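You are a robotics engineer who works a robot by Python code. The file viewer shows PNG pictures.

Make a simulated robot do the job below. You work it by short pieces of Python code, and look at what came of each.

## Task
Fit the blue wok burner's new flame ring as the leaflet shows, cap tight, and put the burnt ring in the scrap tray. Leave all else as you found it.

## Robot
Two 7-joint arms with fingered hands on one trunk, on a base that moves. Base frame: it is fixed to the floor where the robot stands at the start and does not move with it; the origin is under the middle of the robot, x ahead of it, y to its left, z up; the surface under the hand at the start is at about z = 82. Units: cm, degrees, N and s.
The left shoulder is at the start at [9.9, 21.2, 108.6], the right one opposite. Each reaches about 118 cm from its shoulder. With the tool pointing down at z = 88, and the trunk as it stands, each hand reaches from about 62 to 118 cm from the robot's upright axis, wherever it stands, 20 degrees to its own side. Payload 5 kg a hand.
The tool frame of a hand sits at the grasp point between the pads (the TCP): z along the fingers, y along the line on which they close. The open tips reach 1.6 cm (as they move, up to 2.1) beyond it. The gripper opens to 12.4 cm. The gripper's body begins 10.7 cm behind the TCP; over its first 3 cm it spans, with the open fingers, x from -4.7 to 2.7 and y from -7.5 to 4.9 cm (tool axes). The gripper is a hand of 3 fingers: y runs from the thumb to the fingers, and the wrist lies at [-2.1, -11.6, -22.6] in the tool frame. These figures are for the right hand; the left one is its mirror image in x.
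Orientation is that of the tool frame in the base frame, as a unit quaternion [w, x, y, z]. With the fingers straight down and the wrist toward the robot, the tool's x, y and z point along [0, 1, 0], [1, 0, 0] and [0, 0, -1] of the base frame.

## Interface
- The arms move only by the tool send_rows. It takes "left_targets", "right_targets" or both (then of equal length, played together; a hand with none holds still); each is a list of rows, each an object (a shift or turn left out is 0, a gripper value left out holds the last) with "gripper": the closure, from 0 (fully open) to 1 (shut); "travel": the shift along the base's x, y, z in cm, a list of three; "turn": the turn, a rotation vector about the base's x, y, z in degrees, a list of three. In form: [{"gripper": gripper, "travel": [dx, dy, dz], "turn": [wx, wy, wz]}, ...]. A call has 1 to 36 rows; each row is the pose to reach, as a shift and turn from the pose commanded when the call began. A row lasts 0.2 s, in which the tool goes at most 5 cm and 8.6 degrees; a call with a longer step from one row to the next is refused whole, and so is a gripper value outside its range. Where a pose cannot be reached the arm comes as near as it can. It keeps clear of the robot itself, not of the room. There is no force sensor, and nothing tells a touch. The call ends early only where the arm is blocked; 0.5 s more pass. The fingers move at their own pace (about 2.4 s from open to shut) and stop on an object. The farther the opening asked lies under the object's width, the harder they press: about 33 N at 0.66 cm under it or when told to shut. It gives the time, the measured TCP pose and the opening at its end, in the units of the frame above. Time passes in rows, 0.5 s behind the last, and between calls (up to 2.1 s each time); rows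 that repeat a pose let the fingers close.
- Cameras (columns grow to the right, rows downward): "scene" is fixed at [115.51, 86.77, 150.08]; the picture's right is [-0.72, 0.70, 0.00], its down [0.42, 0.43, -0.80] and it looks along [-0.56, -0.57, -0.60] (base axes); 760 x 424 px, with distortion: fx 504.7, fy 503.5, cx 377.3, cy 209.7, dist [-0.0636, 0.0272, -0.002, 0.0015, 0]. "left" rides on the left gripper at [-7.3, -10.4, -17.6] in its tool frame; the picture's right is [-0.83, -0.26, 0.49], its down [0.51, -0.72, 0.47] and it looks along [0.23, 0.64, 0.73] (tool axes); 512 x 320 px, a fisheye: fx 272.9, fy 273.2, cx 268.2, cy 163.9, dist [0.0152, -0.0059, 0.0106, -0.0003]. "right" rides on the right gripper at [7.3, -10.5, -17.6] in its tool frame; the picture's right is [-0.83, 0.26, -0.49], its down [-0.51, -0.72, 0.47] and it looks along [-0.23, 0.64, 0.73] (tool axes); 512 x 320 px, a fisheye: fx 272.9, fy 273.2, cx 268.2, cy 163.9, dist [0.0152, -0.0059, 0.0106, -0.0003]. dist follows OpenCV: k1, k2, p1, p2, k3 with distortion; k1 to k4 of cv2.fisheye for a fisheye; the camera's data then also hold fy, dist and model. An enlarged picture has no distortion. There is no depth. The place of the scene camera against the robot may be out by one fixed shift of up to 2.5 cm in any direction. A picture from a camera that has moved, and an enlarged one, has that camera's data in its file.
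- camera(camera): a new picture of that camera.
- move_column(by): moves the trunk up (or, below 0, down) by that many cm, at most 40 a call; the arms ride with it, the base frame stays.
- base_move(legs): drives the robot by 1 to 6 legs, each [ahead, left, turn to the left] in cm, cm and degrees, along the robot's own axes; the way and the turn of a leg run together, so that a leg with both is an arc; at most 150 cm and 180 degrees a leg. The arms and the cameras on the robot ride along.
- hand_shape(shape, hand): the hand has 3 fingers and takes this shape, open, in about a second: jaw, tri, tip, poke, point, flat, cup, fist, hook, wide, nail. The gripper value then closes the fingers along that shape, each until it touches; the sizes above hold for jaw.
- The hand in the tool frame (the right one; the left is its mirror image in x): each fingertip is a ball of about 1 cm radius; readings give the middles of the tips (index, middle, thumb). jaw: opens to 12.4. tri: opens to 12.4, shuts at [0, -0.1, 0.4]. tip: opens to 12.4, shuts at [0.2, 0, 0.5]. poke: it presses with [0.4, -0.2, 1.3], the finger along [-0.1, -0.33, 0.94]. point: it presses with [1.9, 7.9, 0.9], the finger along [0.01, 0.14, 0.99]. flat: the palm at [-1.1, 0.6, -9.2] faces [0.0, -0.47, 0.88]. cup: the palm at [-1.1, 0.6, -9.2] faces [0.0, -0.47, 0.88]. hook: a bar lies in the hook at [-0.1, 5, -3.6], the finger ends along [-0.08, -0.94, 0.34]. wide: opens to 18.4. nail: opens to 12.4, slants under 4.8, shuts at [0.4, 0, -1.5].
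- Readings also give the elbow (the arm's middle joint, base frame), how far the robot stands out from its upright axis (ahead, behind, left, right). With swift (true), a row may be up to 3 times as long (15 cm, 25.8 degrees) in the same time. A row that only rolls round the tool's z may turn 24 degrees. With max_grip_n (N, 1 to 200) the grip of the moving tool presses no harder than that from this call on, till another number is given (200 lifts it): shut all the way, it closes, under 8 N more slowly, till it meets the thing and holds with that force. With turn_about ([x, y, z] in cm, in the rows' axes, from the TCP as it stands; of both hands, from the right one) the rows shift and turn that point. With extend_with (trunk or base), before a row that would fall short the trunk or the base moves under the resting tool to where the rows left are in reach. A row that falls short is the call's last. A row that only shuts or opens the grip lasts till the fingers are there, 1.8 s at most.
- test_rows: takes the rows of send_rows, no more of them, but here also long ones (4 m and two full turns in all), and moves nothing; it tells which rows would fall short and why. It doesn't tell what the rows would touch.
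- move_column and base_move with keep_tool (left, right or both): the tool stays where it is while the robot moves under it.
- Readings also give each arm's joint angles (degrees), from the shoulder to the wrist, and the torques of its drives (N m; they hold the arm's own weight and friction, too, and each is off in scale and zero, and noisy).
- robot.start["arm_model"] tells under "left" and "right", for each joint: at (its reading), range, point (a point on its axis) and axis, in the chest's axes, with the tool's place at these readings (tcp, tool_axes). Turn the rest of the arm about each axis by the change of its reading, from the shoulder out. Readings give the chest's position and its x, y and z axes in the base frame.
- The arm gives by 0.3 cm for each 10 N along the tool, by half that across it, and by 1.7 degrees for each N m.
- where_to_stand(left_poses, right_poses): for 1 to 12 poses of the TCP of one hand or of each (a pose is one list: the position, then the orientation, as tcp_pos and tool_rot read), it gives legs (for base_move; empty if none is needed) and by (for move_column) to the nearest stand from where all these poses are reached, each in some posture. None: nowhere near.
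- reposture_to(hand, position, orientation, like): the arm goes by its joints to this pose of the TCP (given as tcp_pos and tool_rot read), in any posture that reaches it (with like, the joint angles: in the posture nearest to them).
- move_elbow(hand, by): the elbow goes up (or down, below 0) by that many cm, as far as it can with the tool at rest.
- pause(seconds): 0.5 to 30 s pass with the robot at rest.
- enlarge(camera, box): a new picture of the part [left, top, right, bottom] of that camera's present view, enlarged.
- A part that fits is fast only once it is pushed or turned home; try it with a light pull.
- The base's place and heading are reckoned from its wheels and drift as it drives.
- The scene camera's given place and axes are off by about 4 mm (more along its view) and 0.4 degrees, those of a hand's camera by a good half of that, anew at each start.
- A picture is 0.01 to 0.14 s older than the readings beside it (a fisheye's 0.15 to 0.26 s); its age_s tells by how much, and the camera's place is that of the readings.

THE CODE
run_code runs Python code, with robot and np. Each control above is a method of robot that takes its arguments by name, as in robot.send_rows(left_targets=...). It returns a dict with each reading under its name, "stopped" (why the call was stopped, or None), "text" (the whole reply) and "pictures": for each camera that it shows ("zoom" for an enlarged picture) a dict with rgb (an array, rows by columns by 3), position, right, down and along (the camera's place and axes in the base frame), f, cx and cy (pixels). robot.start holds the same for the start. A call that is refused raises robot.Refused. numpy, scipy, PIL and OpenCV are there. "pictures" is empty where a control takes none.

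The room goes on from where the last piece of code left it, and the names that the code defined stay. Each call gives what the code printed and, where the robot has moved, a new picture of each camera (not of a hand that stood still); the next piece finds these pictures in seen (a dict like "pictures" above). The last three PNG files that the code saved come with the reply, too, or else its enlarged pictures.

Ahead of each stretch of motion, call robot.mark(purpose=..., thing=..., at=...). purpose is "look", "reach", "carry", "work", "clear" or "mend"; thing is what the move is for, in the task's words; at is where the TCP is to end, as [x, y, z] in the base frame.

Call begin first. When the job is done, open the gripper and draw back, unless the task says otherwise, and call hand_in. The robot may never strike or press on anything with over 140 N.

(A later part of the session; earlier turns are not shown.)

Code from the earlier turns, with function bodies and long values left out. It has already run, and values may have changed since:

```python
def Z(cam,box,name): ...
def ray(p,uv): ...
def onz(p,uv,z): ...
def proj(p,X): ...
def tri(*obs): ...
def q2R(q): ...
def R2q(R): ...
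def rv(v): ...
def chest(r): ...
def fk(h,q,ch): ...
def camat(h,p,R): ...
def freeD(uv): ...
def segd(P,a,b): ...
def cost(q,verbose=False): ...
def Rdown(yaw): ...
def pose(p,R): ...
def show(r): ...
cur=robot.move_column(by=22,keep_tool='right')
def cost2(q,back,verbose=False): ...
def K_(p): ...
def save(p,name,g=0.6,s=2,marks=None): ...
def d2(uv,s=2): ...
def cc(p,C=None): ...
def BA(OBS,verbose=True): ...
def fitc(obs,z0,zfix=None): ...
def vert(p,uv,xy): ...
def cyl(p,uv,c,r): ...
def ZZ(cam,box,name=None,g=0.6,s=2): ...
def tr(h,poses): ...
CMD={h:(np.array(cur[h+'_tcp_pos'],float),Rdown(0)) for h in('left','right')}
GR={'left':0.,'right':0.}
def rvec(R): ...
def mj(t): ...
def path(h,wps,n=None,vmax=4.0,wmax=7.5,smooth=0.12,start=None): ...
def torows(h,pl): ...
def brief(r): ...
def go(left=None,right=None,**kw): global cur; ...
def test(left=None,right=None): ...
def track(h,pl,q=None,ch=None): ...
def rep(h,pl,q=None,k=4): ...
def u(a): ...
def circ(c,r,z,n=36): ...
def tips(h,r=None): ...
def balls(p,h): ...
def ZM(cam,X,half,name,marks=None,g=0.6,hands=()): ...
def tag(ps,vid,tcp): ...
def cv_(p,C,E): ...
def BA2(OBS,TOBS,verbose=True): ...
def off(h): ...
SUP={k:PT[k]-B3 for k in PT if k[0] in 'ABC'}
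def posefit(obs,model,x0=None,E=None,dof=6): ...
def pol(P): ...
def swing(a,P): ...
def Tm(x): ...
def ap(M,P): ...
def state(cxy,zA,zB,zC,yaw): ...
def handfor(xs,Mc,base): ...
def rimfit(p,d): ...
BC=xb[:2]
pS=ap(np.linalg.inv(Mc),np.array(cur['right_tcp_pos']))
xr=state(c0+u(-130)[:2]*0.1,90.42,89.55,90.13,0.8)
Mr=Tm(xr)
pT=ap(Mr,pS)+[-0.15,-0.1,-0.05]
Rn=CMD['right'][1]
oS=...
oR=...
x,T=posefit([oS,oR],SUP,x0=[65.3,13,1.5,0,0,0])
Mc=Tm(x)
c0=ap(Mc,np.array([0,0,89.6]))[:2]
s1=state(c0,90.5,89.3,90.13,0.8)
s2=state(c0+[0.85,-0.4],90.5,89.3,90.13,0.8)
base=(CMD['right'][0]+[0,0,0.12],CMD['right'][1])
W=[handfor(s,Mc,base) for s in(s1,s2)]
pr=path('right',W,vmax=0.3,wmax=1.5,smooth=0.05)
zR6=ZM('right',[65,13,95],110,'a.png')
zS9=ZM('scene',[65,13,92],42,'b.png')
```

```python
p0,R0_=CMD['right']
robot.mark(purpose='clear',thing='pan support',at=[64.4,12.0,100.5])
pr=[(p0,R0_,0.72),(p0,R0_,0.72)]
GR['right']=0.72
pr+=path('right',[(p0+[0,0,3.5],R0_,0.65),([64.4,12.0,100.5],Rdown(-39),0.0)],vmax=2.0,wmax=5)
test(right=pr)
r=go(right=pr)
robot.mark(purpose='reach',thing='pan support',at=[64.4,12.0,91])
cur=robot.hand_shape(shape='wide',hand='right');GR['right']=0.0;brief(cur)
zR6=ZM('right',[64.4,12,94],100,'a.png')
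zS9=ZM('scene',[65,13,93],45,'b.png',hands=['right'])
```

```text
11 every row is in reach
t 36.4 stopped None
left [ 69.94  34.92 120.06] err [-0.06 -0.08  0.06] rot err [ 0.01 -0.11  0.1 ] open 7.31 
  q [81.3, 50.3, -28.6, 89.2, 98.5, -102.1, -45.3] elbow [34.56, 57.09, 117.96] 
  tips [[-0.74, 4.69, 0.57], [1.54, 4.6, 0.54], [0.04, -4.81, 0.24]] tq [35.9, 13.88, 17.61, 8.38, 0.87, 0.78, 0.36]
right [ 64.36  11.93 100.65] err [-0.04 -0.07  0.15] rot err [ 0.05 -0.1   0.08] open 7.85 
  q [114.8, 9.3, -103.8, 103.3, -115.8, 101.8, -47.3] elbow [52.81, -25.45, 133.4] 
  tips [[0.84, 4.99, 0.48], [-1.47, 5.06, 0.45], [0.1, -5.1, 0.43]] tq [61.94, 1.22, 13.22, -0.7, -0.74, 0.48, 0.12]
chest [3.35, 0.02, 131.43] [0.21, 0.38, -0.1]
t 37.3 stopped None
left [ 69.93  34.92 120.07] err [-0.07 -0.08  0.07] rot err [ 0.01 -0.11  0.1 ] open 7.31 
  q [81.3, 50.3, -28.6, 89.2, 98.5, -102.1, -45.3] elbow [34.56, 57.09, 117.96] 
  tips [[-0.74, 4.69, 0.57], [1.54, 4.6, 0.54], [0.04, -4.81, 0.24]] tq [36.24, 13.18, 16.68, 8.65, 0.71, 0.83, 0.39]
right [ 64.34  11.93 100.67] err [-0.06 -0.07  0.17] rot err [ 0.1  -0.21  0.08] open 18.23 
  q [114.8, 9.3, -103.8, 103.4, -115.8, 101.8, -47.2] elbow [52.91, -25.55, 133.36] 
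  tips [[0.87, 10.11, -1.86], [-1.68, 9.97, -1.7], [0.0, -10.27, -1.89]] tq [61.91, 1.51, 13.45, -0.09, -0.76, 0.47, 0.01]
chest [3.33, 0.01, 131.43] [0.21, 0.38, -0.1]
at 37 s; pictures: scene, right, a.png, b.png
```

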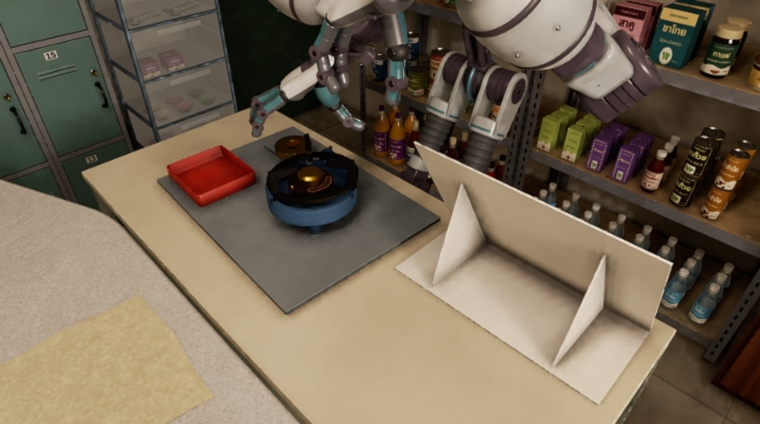

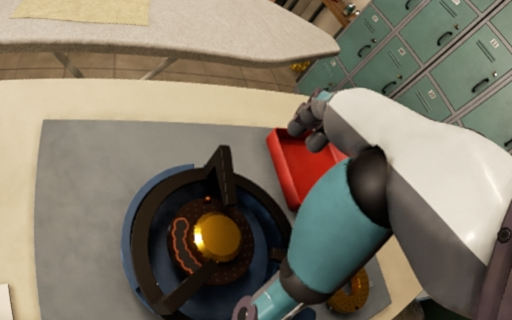

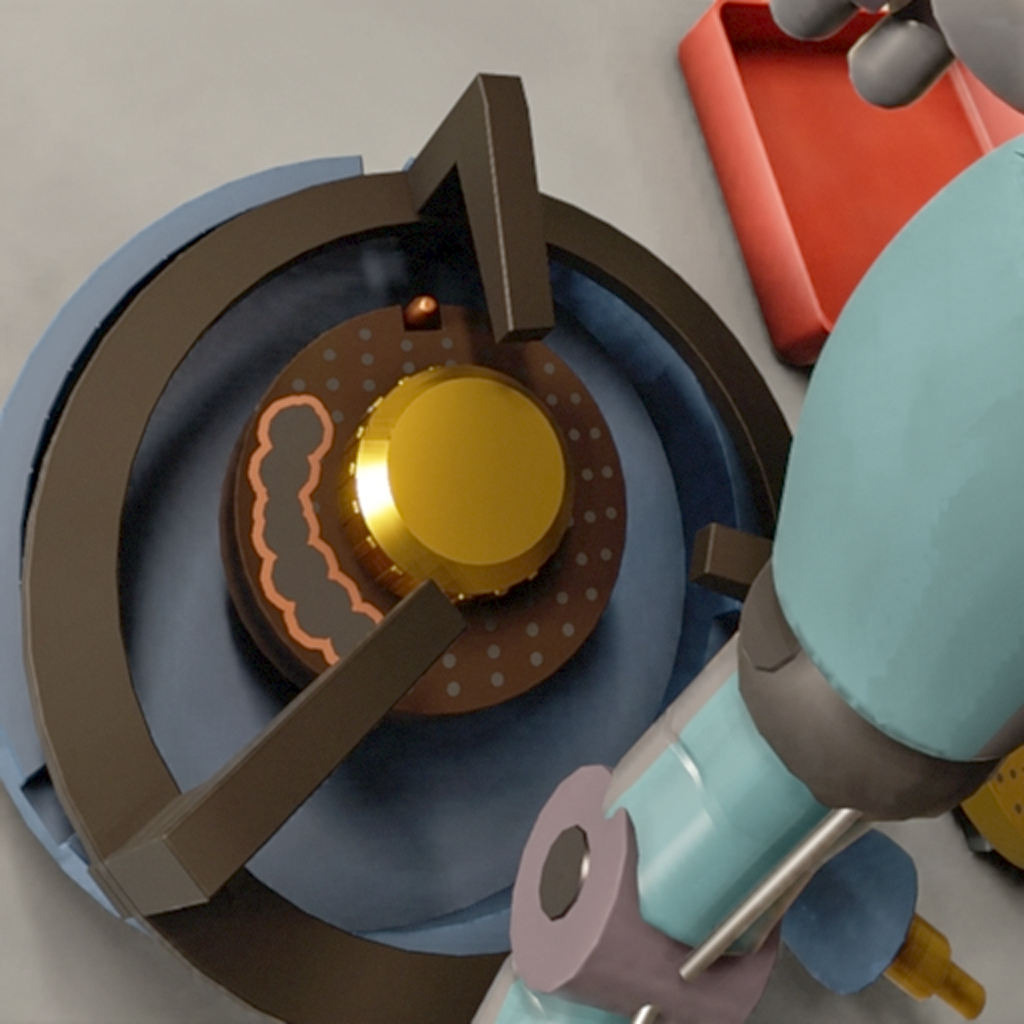

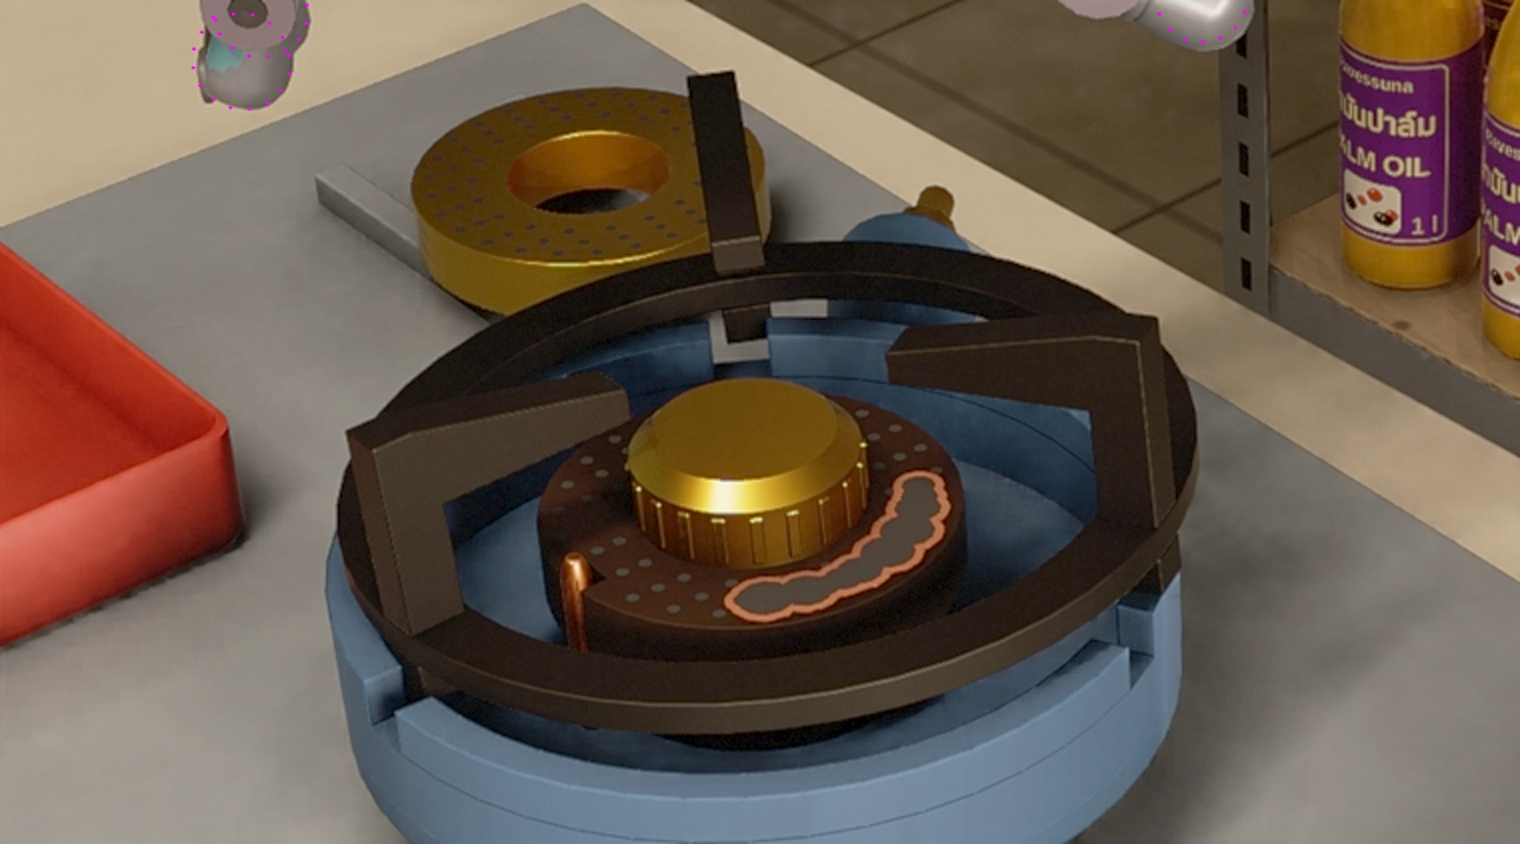

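```python
oS=(zS9,dict(A2=(347,430),A1=(370,453),A4=(597,372),A3=(623,392),C3=(887,356),C4=(906,327),C1=(1140,342),C2=(1158,316),B3=(711,240),B4=(759,236),B1=(686,75),B2=(735,71)))
oR=(zR6,dict(A1=(479,73),A2=(521,76),A3=(510,331),A4=(554,327),C3=(431,578),C4=(467,622),C1=(104,864),C2=(143,917),B3=(714,523),B4=(706,572)))
posefit([oS],SUP,x0=[65.3,13,1.5,0,0,0]);posefit([oR],SUP,x0=[65.3,13,1.5,0,0,0])
x,T=posefit([oS,oR],SUP,x0=[65.3,13,1.5,0,0,0])
Ms=Tm(x);cS=ap(Ms,np.array([0,0,90.5]));print('hoop centre',cS)
print('cap',fitc([(zR6,[(478,376),(388,465),(565,478),(475,564)])],93.2,93.2))
Rg=rv(np.r_[x[3:5],0])@Rdown(-39.5);print(Rg)
hov=cS+Rg@np.array([0.18,0,-7.5]);print(hov)
robot.mark(purpose='reach',thing='pan support',at=cS.tolist())
r=go(right=path('right',[(hov,Rg,0.39)],n=6))
zS9=ZM('scene',[65,13,96],50,'a.png',hands=['right'])
```

```text
fit [64.54 12.33  0.68  2.9   1.43  2.58] max res 0.068
fit [64.01 12.42  1.32 -0.09  3.86  0.95] max res 0.271
fit [64.38 12.22  0.59  2.38  1.59  2.08] max res 0.664
hoop centre [64.36 12.25 91.09]
cap [65.6  12.99 94.76  2.11  0.01]
[[ 0.64  0.77 -0.03]
 [ 0.77 -0.64  0.04]
 [ 0.01 -0.05 -1.  ]]
[64.68 12.07 98.59]
t 39.0 stopped None
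left [ 69.92  34.91 120.08] err [-0.08 -0.09  0.08] rot err [ 0.01 -0.11  0.1 ] open 7.31 
  q [81.3, 50.3, -28.6, 89.2, 98.5, -102.1, -45.3] elbow [34.56, 57.09, 117.96] 
  tips [[-0.74, 4.69, 0.57], [1.54, 4.6, 0.54], [0.04, -4.81, 0.24]] tq [36.29, 12.87, 17.15, 8.1, 0.55, 0.87, 0.39]
right [64.67 12.15 98.73] err [-0.01  0.08  0.14] rot err [-0.08 -0.    0.07] open 12.28 
  q [113.0, 10.1, -103.7, 102.4, -116.1, 99.4, -47.4] elbow [52.7, -26.22, 132.33] 
  tips [[0.83, 6.43, 0.62], [-1.5, 6.71, 0.55], [-0.06, -7.52, 0.17]] tq [61.74, 0.63, 13.93, 0.65, -0.61, 0.45, 0.13]
chest [3.33, 0.01, 131.43] [0.21, 0.38, -0.1]
at 39 s; pictures: scene, right, a.png
```

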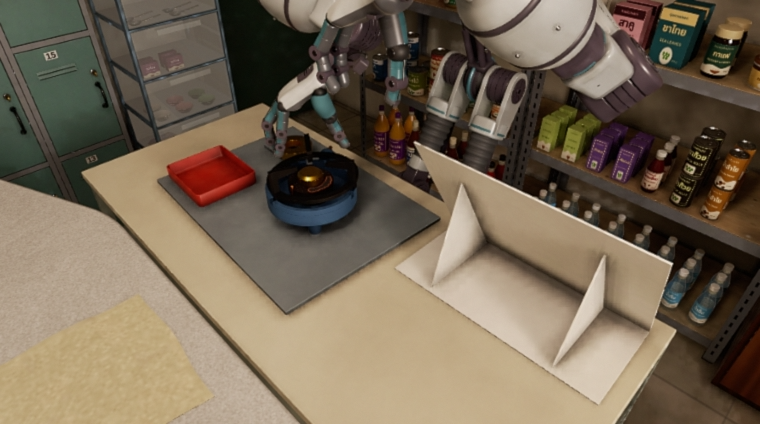

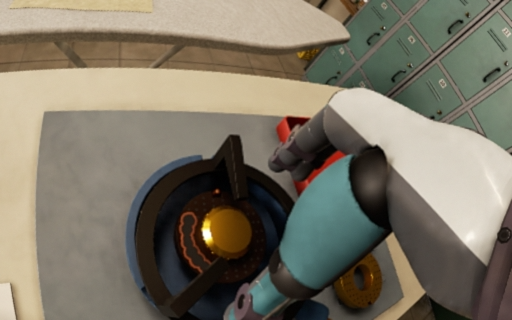

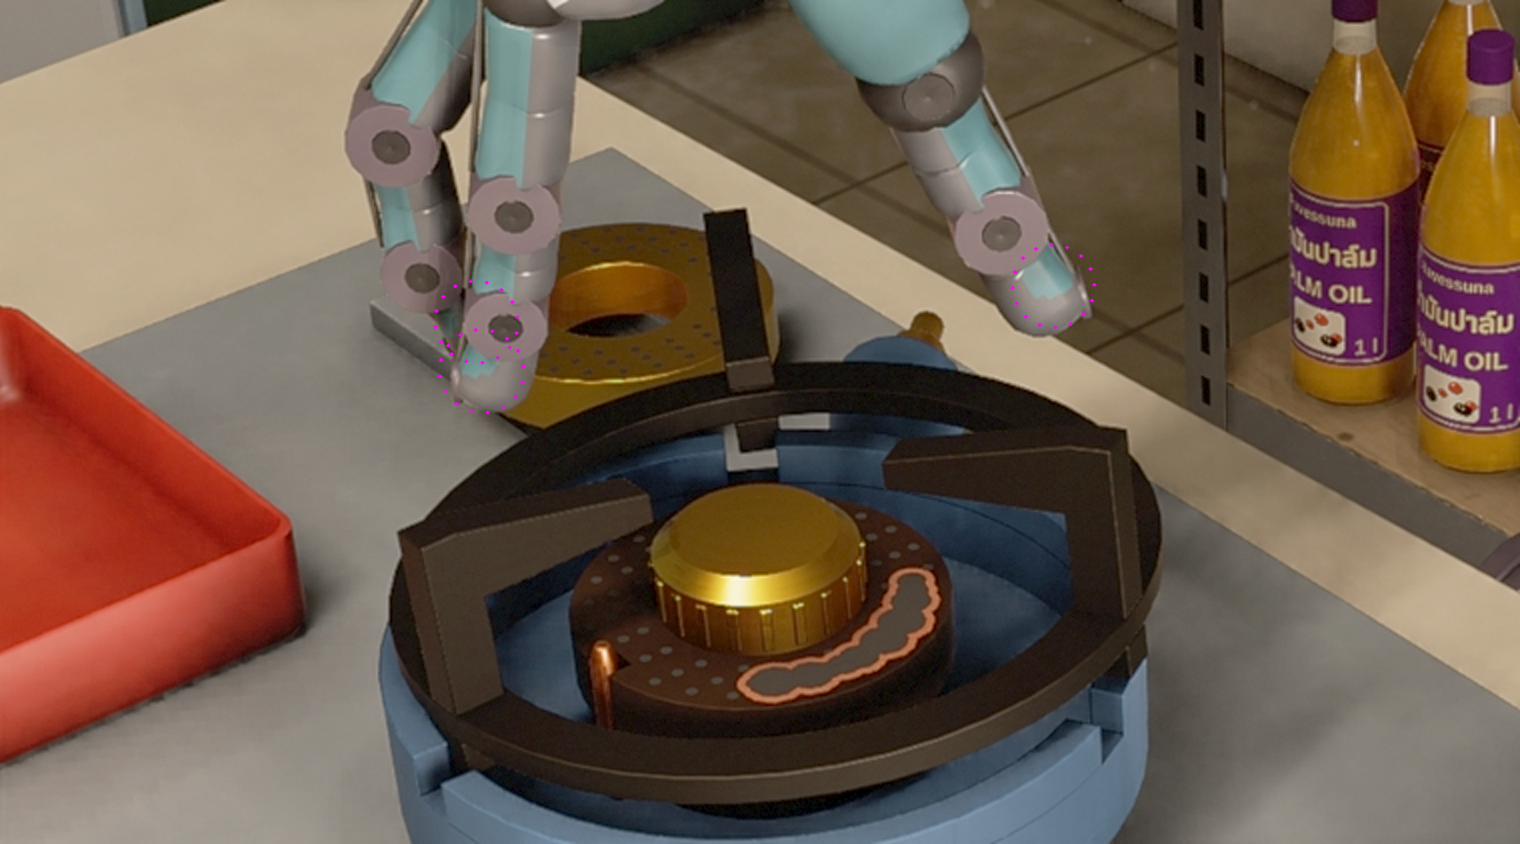

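```python
d=dict(oR[1]);d.pop('C1');d.pop('C2');oR2=(oR[0],d)
posefit([oR2],SUP,x0=[65.3,13,1.5,0,0,0])
x,T=posefit([oS,oR2],SUP,x0=[65.3,13,1.5,0,0,0])
Ms=Tm(x);cS=ap(Ms,np.array([0,0,90.5]));print('hoop centre',cS)
Rg=rv(np.r_[x[3:5],0])@Rdown(-38.5)
hov=cS+Rg@np.array([0.18,0,-5.5]);print(hov)
r=go(right=path('right',[(hov,Rg,0.41)],n=4))
Ms_i=np.linalg.inv(Ms)
for t in tips('right'):
    t2=t+Rg[:,2]*5.5;q=ap(Ms_i,t2);print('r hoop %.2f ang %.0f z %.2f  r burner %.2f'%(np.hypot(*q[:2]),np.degrees(np.arctan2(q[1],q[0])),q[2],np.hypot(*(t2[:2]-BC))))
zS9=ZM('scene',[65,13,94],45,'a.png',hands=['right'])
zL7=ZM('left',[65,13,93],58,'b.png',hands=['right'])
```

```text
fit [64.3  12.13  0.57  2.91  1.96  2.19] max res 0.038
fit [64.34 12.07  0.48  2.84  1.53  2.51] max res 0.072
hoop centre [64.33 12.1  90.98]
[64.59 11.96 96.48]
t 40.5 stopped None
left [ 69.93  34.9  120.08] err [-0.07 -0.1   0.08] rot err [ 0.01 -0.11  0.1 ] open 7.31 
  q [81.3, 50.3, -28.6, 89.2, 98.5, -102.1, -45.3] elbow [34.56, 57.09, 117.96] 
  tips [[-0.74, 4.69, 0.57], [1.54, 4.6, 0.54], [0.04, -4.81, 0.24]] tq [36.29, 14.19, 17.14, 8.34, 0.82, 0.97, 0.2]
right [64.61 12.04 96.57] err [0.02 0.08 0.09] rot err [-0.05  0.07  0.09] open 11.06 
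  q [111.7, 10.5, -104.9, 102.6, -118.0, 97.5, -47.4] elbow [52.78, -26.53, 131.04] 
  tips [[0.81, 6.09, 0.69], [-1.53, 6.37, 0.47], [0.0, -6.52, 0.24]] tq [61.89, 0.64, 13.61, 0.9, -0.68, 0.37, -0.02]
chest [3.33, -0.0, 131.43] [0.21, 0.38, -0.1]
r hoop 6.15 ang -31 z 89.90  r burner 5.59
r hoop 6.46 ang -52 z 90.12  r burner 6.48
r hoop 6.56 ang 137 z 90.35  r burner 7.10
at 41 s; pictures: scene, right, a.png, b.png
```

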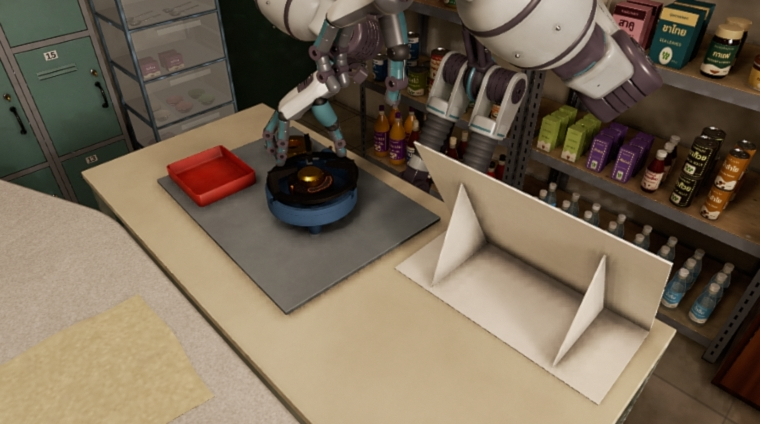

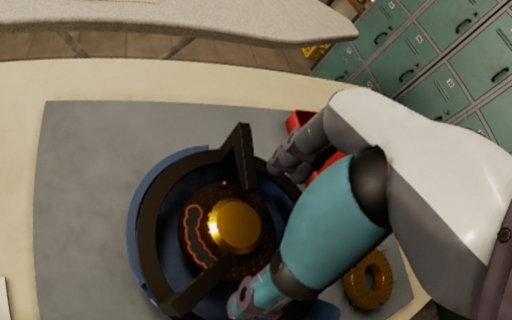

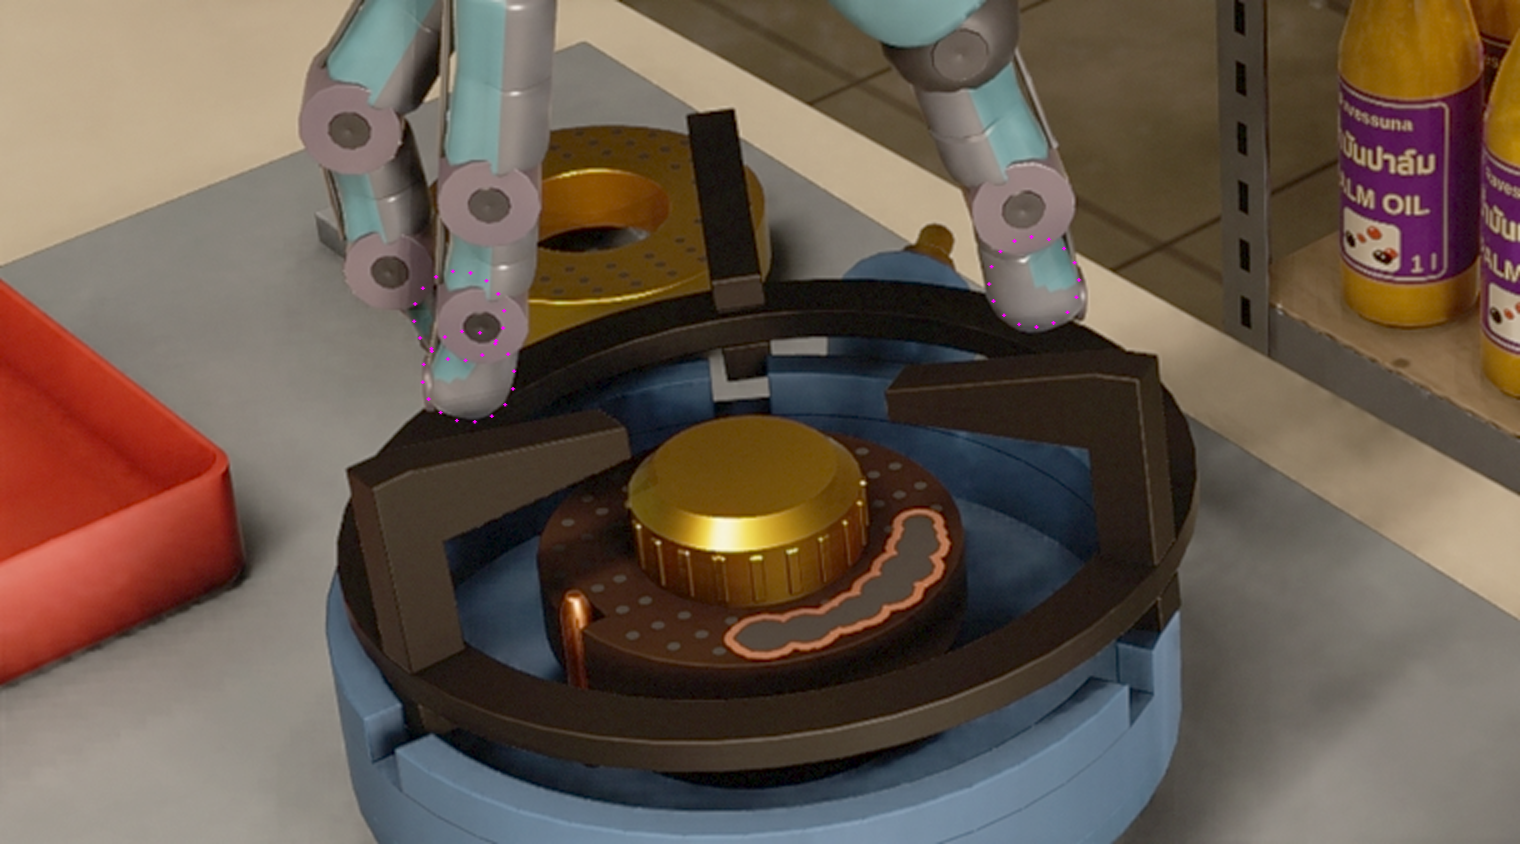

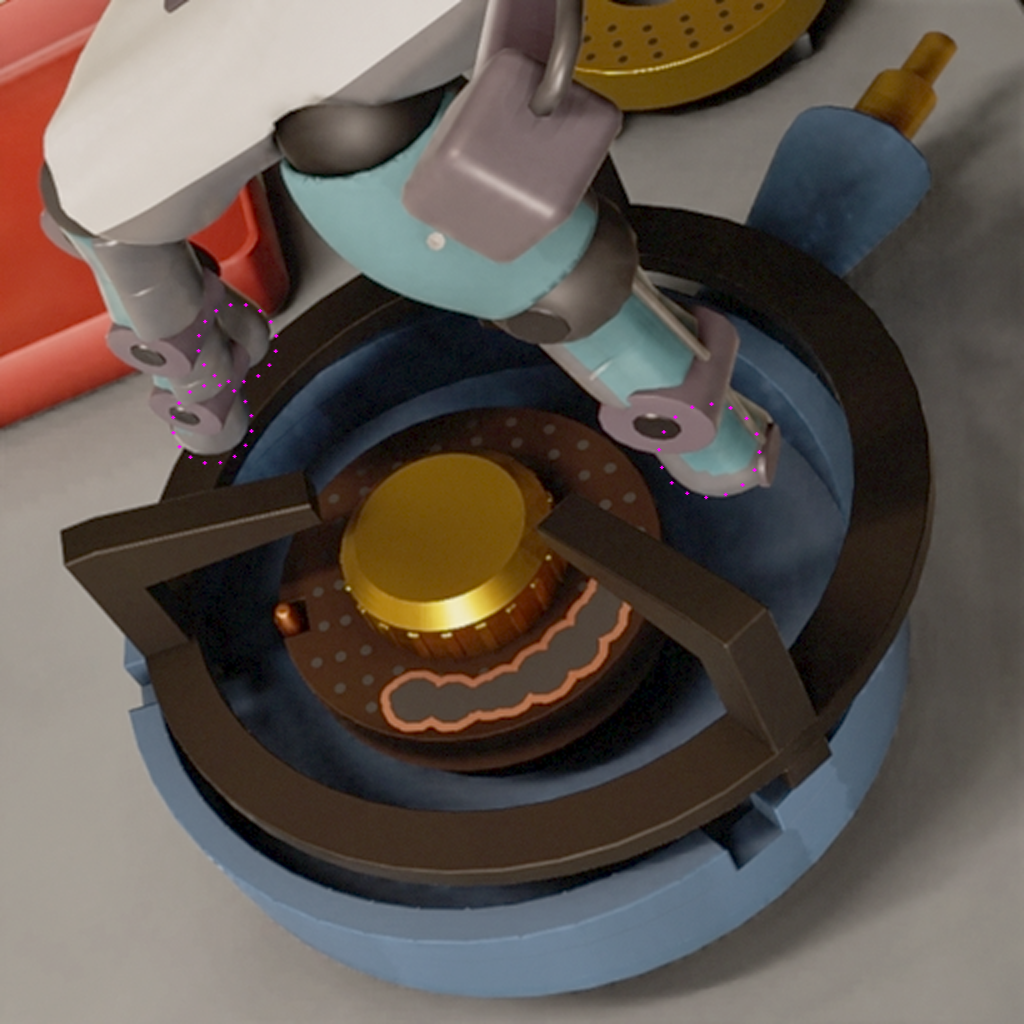

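```python
gS=cS+Rg@np.array([0.22,0.28,0.1]);print(gS)
robot.mark(purpose='reach',thing='pan support',at=gS.tolist())
pr=path('right',[(gS+Rg@np.array([0,0,-3.5]),Rg,0.375),(gS,Rg,0.375)],vmax=1.3,smooth=0.05)
r=go(right=pr)
for t in tips('right'):
    q=ap(Ms_i,t);print('r hoop %.2f ang %.0f z %.2f  r burner %.2f'%(np.hypot(*q[:2]),np.degrees(np.arctan2(q[1],q[0])),q[2],np.hypot(*(t[:2]-BC))))
gS2=gS+Rg@np.array([0,-0.28,0])
r=go(right=[((gS+gS2)/2,Rg,0.35),(gS2,Rg,0.32),(gS2,Rg,0.28),(gS2,Rg,0.28)])
for t in tips('right'):
    q=ap(Ms_i,t);print('r hoop %.2f ang %.0f z %.2f  r burner %.2f'%(np.hypot(*q[:2]),np.degrees(np.arctan2(q[1],q[0])),q[2],np.hypot(*(t[:2]-BC))))
zS9=ZM('scene',[65,13,93],45,'a.png',hands=['right'])
zL7=ZM('left',[65,13,92],58,'b.png',hands=['right'])
zR6=ZM('right',[64.4,12,92],120,'c.png',hands=['right'])
```

```text
[64.68 12.1  90.87]
t 42.6 stopped None
left [ 69.9   34.92 120.08] err [-0.1  -0.08  0.08] rot err [ 0.01 -0.11  0.1 ] open 7.31 
  q [81.3, 50.3, -28.6, 89.2, 98.5, -102.1, -45.3] elbow [34.56, 57.09, 117.96] 
  tips [[-0.74, 4.69, 0.57], [1.54, 4.6, 0.54], [0.04, -4.81, 0.24]] tq [34.63, 14.37, 17.07, 7.94, 0.71, 0.86, 0.28]
right [64.61 12.1  91.07] err [-0.07  0.    0.2 ] rot err [-0.11 -0.08  0.09] open 11.47 
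  q [108.2, 9.3, -107.9, 100.3, -121.7, 95.1, -46.0] elbow [53.1, -25.57, 127.85] 
  tips [[0.83, 6.28, 0.57], [-1.48, 6.6, 0.53], [-0.04, -6.93, 0.21]] tq [59.84, 0.43, 12.7, 1.07, -0.62, 0.36, 0.05]
chest [3.3, 0.01, 131.43] [0.21, 0.38, -0.1]
r hoop 6.57 ang -32 z 90.04  r burner 6.04
r hoop 6.94 ang -52 z 90.08  r burner 6.93
r hoop 6.72 ang 138 z 90.37  r burner 7.28
t 44.3 stopped None
left [ 69.95  34.92 120.04] err [-0.05 -0.08  0.04] rot err [ 0.01 -0.11  0.1 ] open 7.31 
  q [81.3, 50.3, -28.6, 89.2, 98.5, -102.1, -45.3] elbow [34.72, 56.88, 117.88] 
  tips [[-0.74, 4.69, 0.57], [1.54, 4.6, 0.54], [0.04, -4.81, 0.24]] tq [36.2, 13.62, 17.64, 7.91, 0.84, 0.86, 0.33]
right [64.37 12.23 91.02] err [-0.09 -0.04  0.13] rot err [-0.16  0.02  0.09] open 9.89 
  q [108.0, 9.1, -107.9, 100.4, -121.6, 95.1, -45.8] elbow [53.02, -25.56, 127.67] 
  tips [[0.8, 6.05, 0.31], [-1.42, 6.58, 0.42], [0.03, -4.93, 0.36]] tq [61.93, 0.47, 14.05, 2.29, -0.66, 0.33, 0.03]
chest [3.35, 0.02, 131.42] [0.21, 0.38, -0.1]
r hoop 6.07 ang -32 z 90.23  r burner 5.56
r hoop 6.65 ang -52 z 90.13  r burner 6.66
r hoop 4.98 ang 137 z 90.16  r burner 5.59
at 45 s; pictures: scene, right, a.png, b.png, c.png
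```

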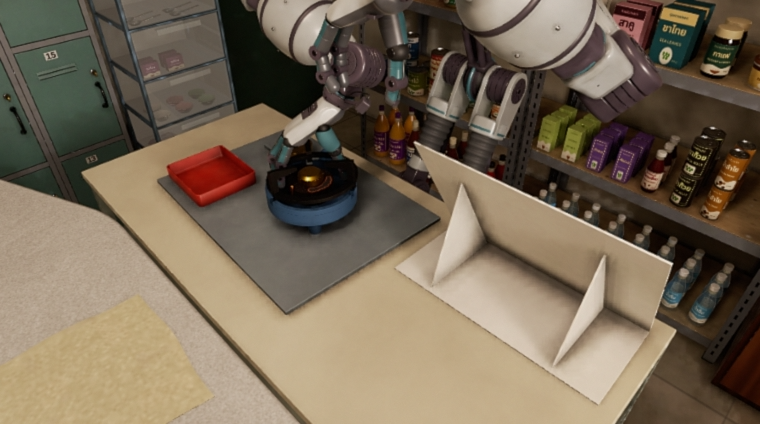

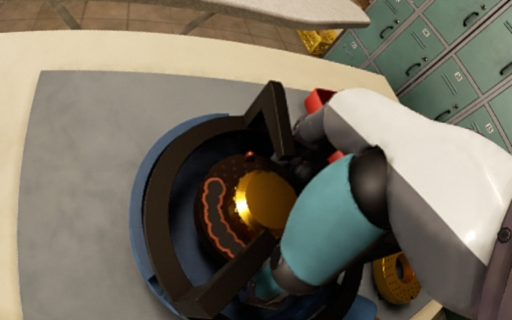

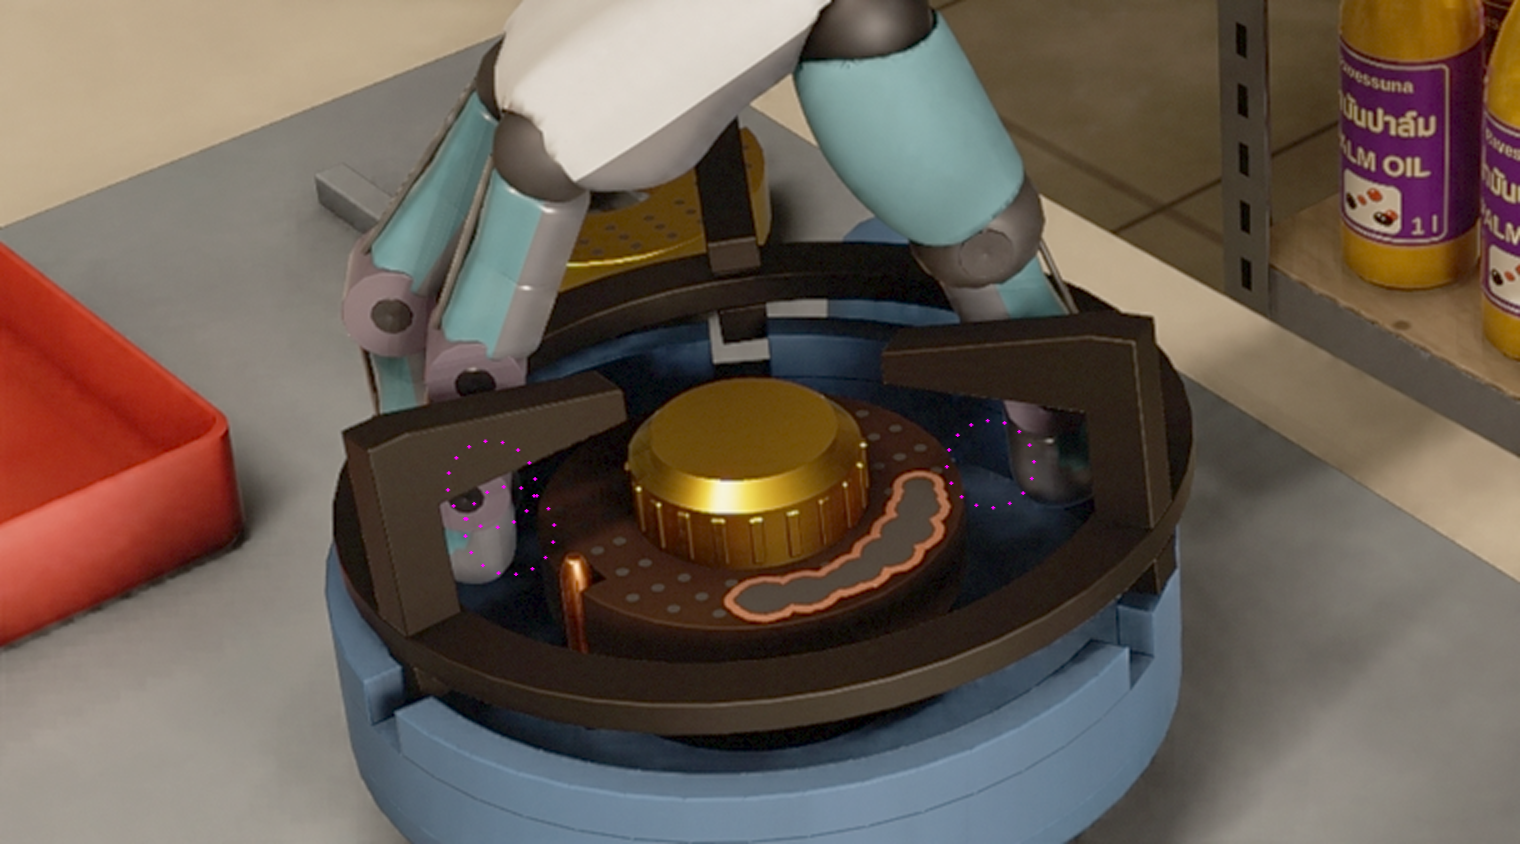

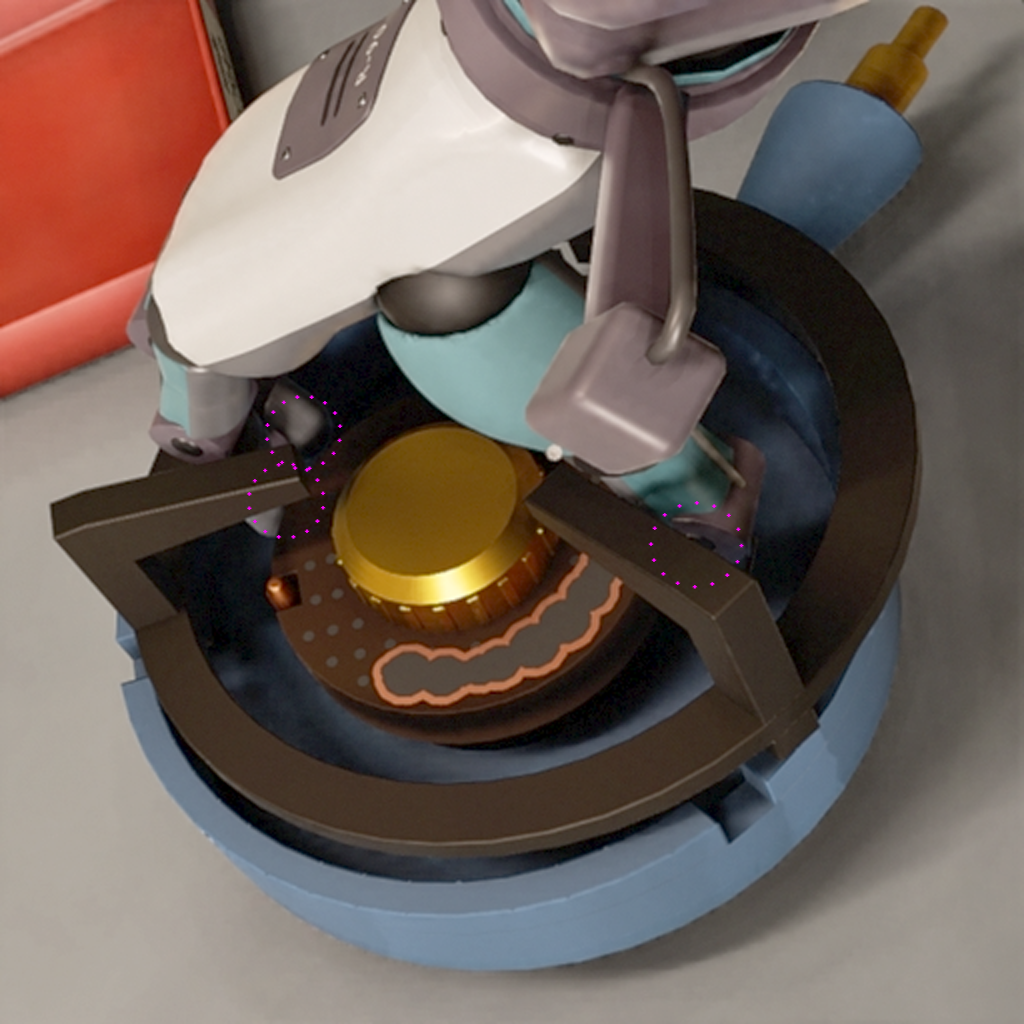

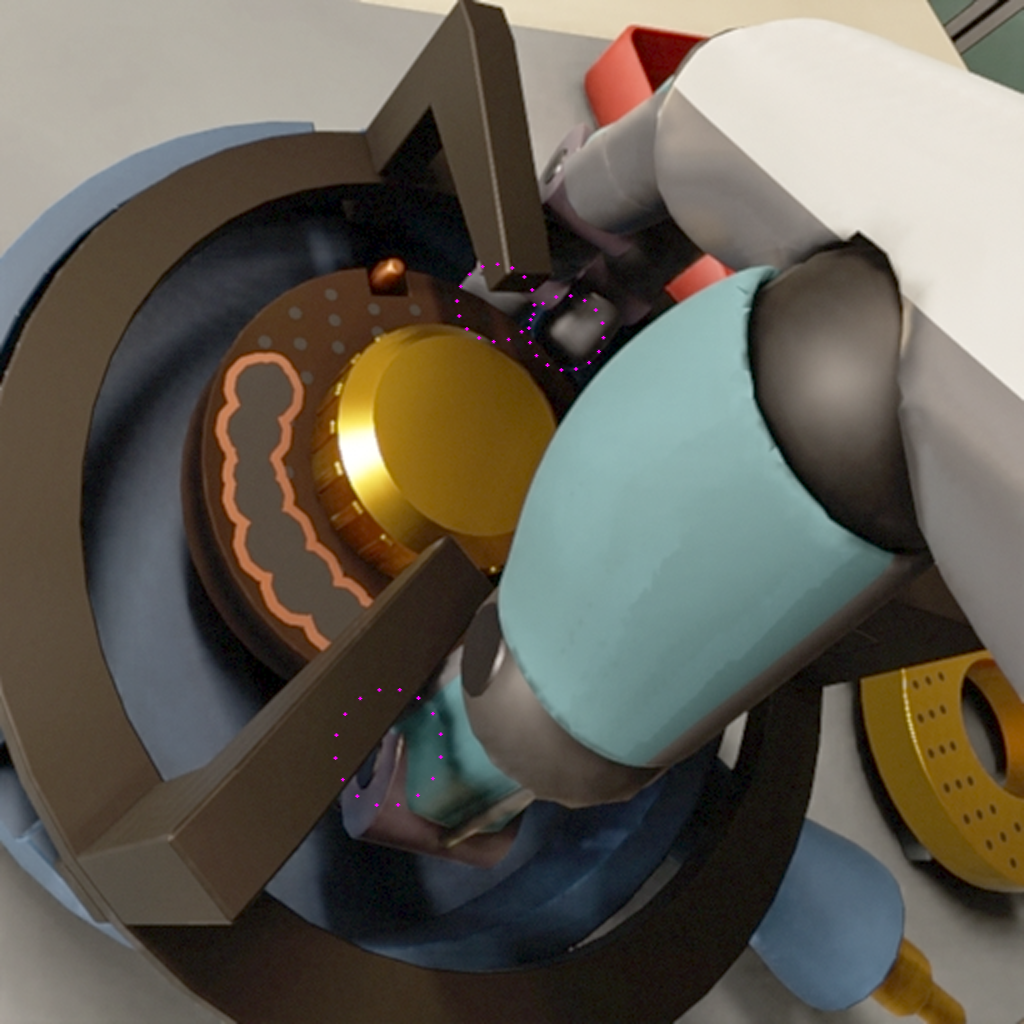

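```python
for i in range(4):
    cur=robot.pause(seconds=0.5);print(cur['t'],cur['right_opening'],cur['right_fingertips'],cur['right_tcp_pos'])
zS9=ZM('scene',[65,13,93],45,'a.png',hands=['right'])
zL7=ZM('left',[65,13,92],58,'b.png',hands=['right'])
```

```text
45.0 13.45 [[0.81, 7.31, 0.15], [-1.58, 7.04, 0.18], [-0.02, -7.01, 0.24]] [64.42, 12.3, 91.11]
45.5 13.39 [[0.81, 7.31, 0.15], [-1.41, 7.07, 0.33], [-0.02, -7.01, 0.24]] [64.41, 12.3, 91.11]
46.0 12.82 [[0.81, 7.31, 0.15], [-1.47, 7.22, 0.44], [-0.01, -7.02, 0.33]] [64.39, 12.31, 91.09]
46.5 12.24 [[0.93, 7.53, 0.14], [-1.44, 7.31, 0.46], [-0.01, -7.02, 0.33]] [64.42, 12.32, 91.0]
at 48 s; pictures: scene, right, a.png, b.png
```

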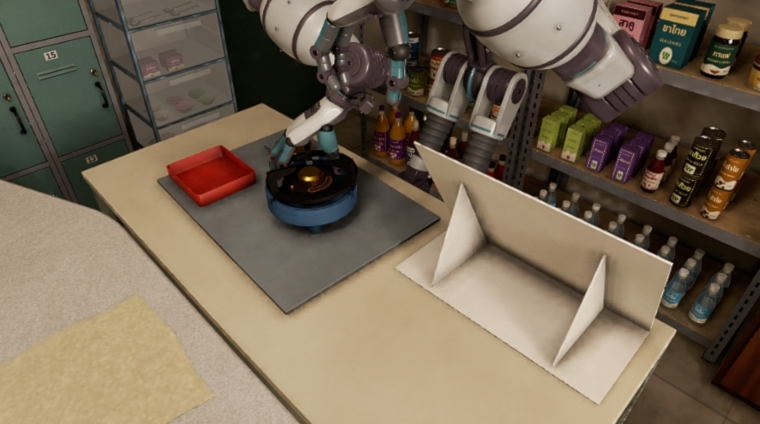

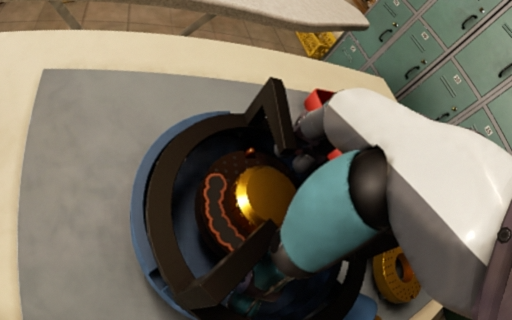

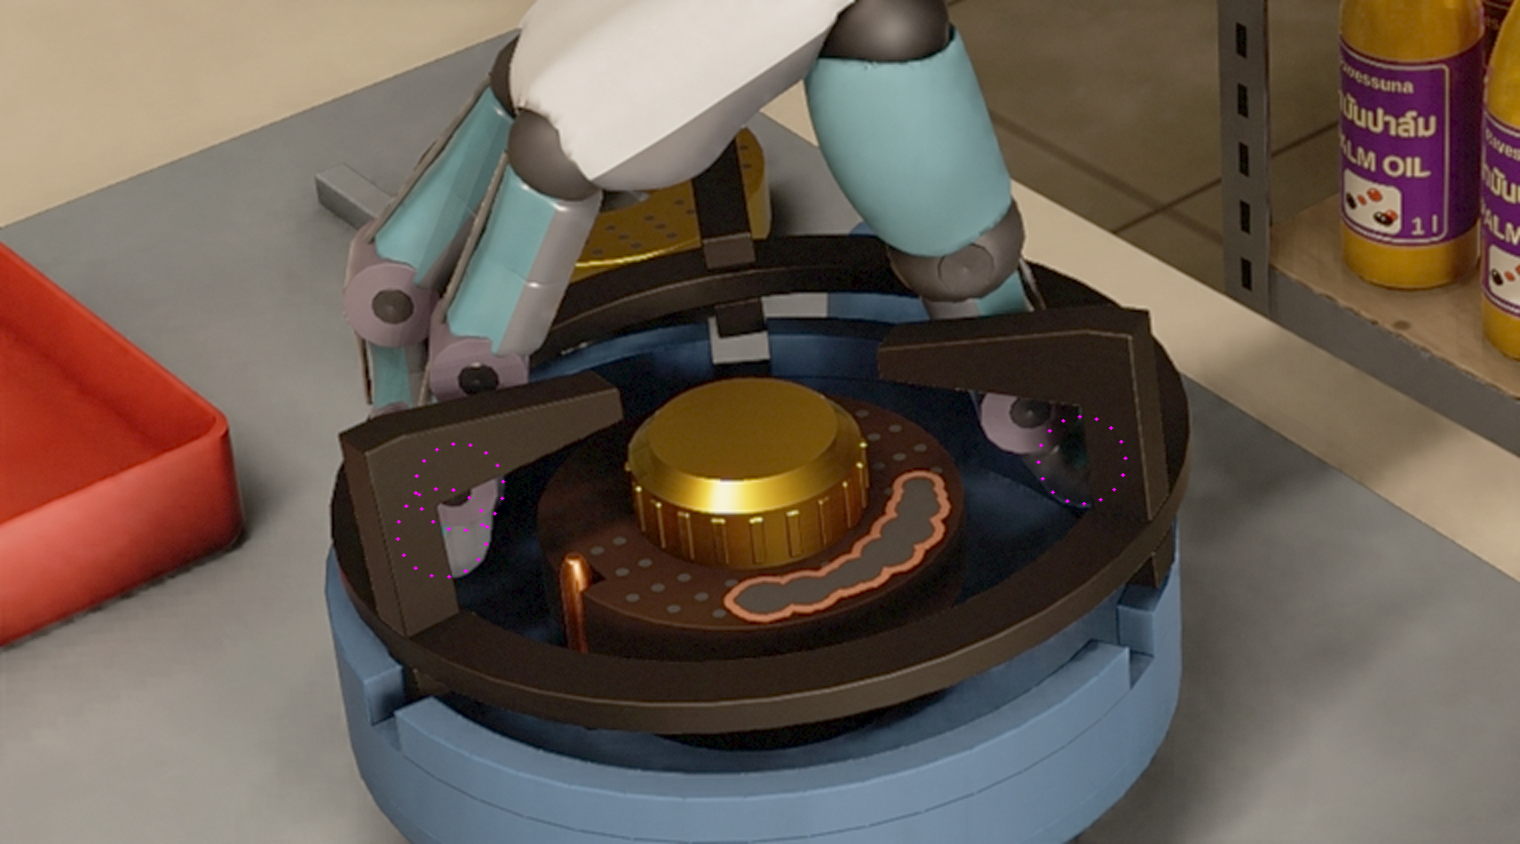

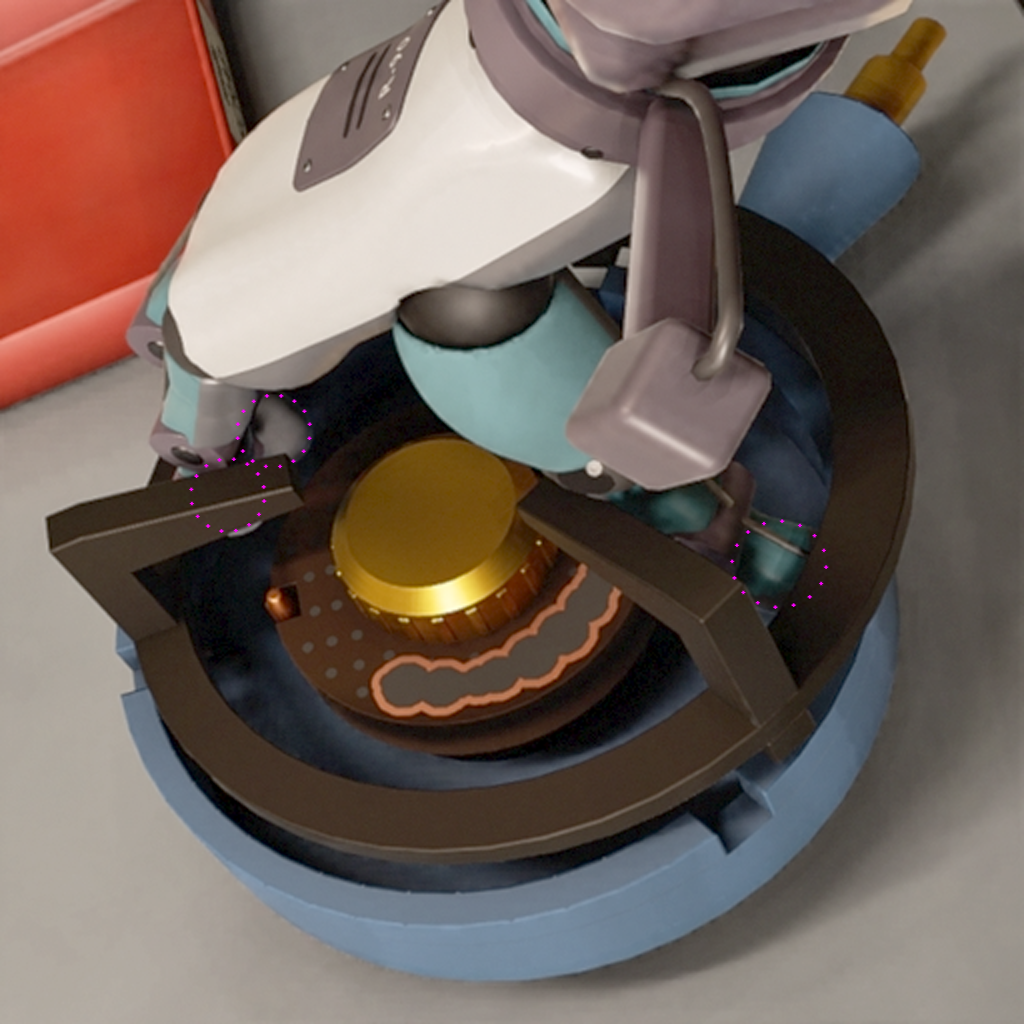

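```python
for i in range(4):
    cur=robot.pause(seconds=0.5);print(cur['t'],cur['right_opening'],cur['right_fingertips'],cur['right_tcp_pos'])
zS9=ZM('scene',[65,13,93],45,'a.png',hands=['right'])
```

```text
50.3 15.38 [[0.95, 7.51, 0.05], [-1.58, 7.7, 0.21], [0.11, -6.79, 0.13]] [64.07, 12.53, 91.07]
50.9 12.52 [[0.95, 7.51, 0.05], [-1.49, 7.6, 0.32], [0.23, -6.85, 0.11]] [64.18, 12.47, 91.05]
51.5 12.52 [[0.95, 7.51, 0.05], [-1.49, 7.6, 0.32], [0.23, -6.85, 0.11]] [64.18, 12.49, 91.06]
52.1 12.53 [[0.95, 7.51, 0.05], [-1.49, 7.6, 0.32], [0.23, -6.85, 0.11]] [64.18, 12.49, 91.05]
at 52 s; pictures: scene, a.png
```

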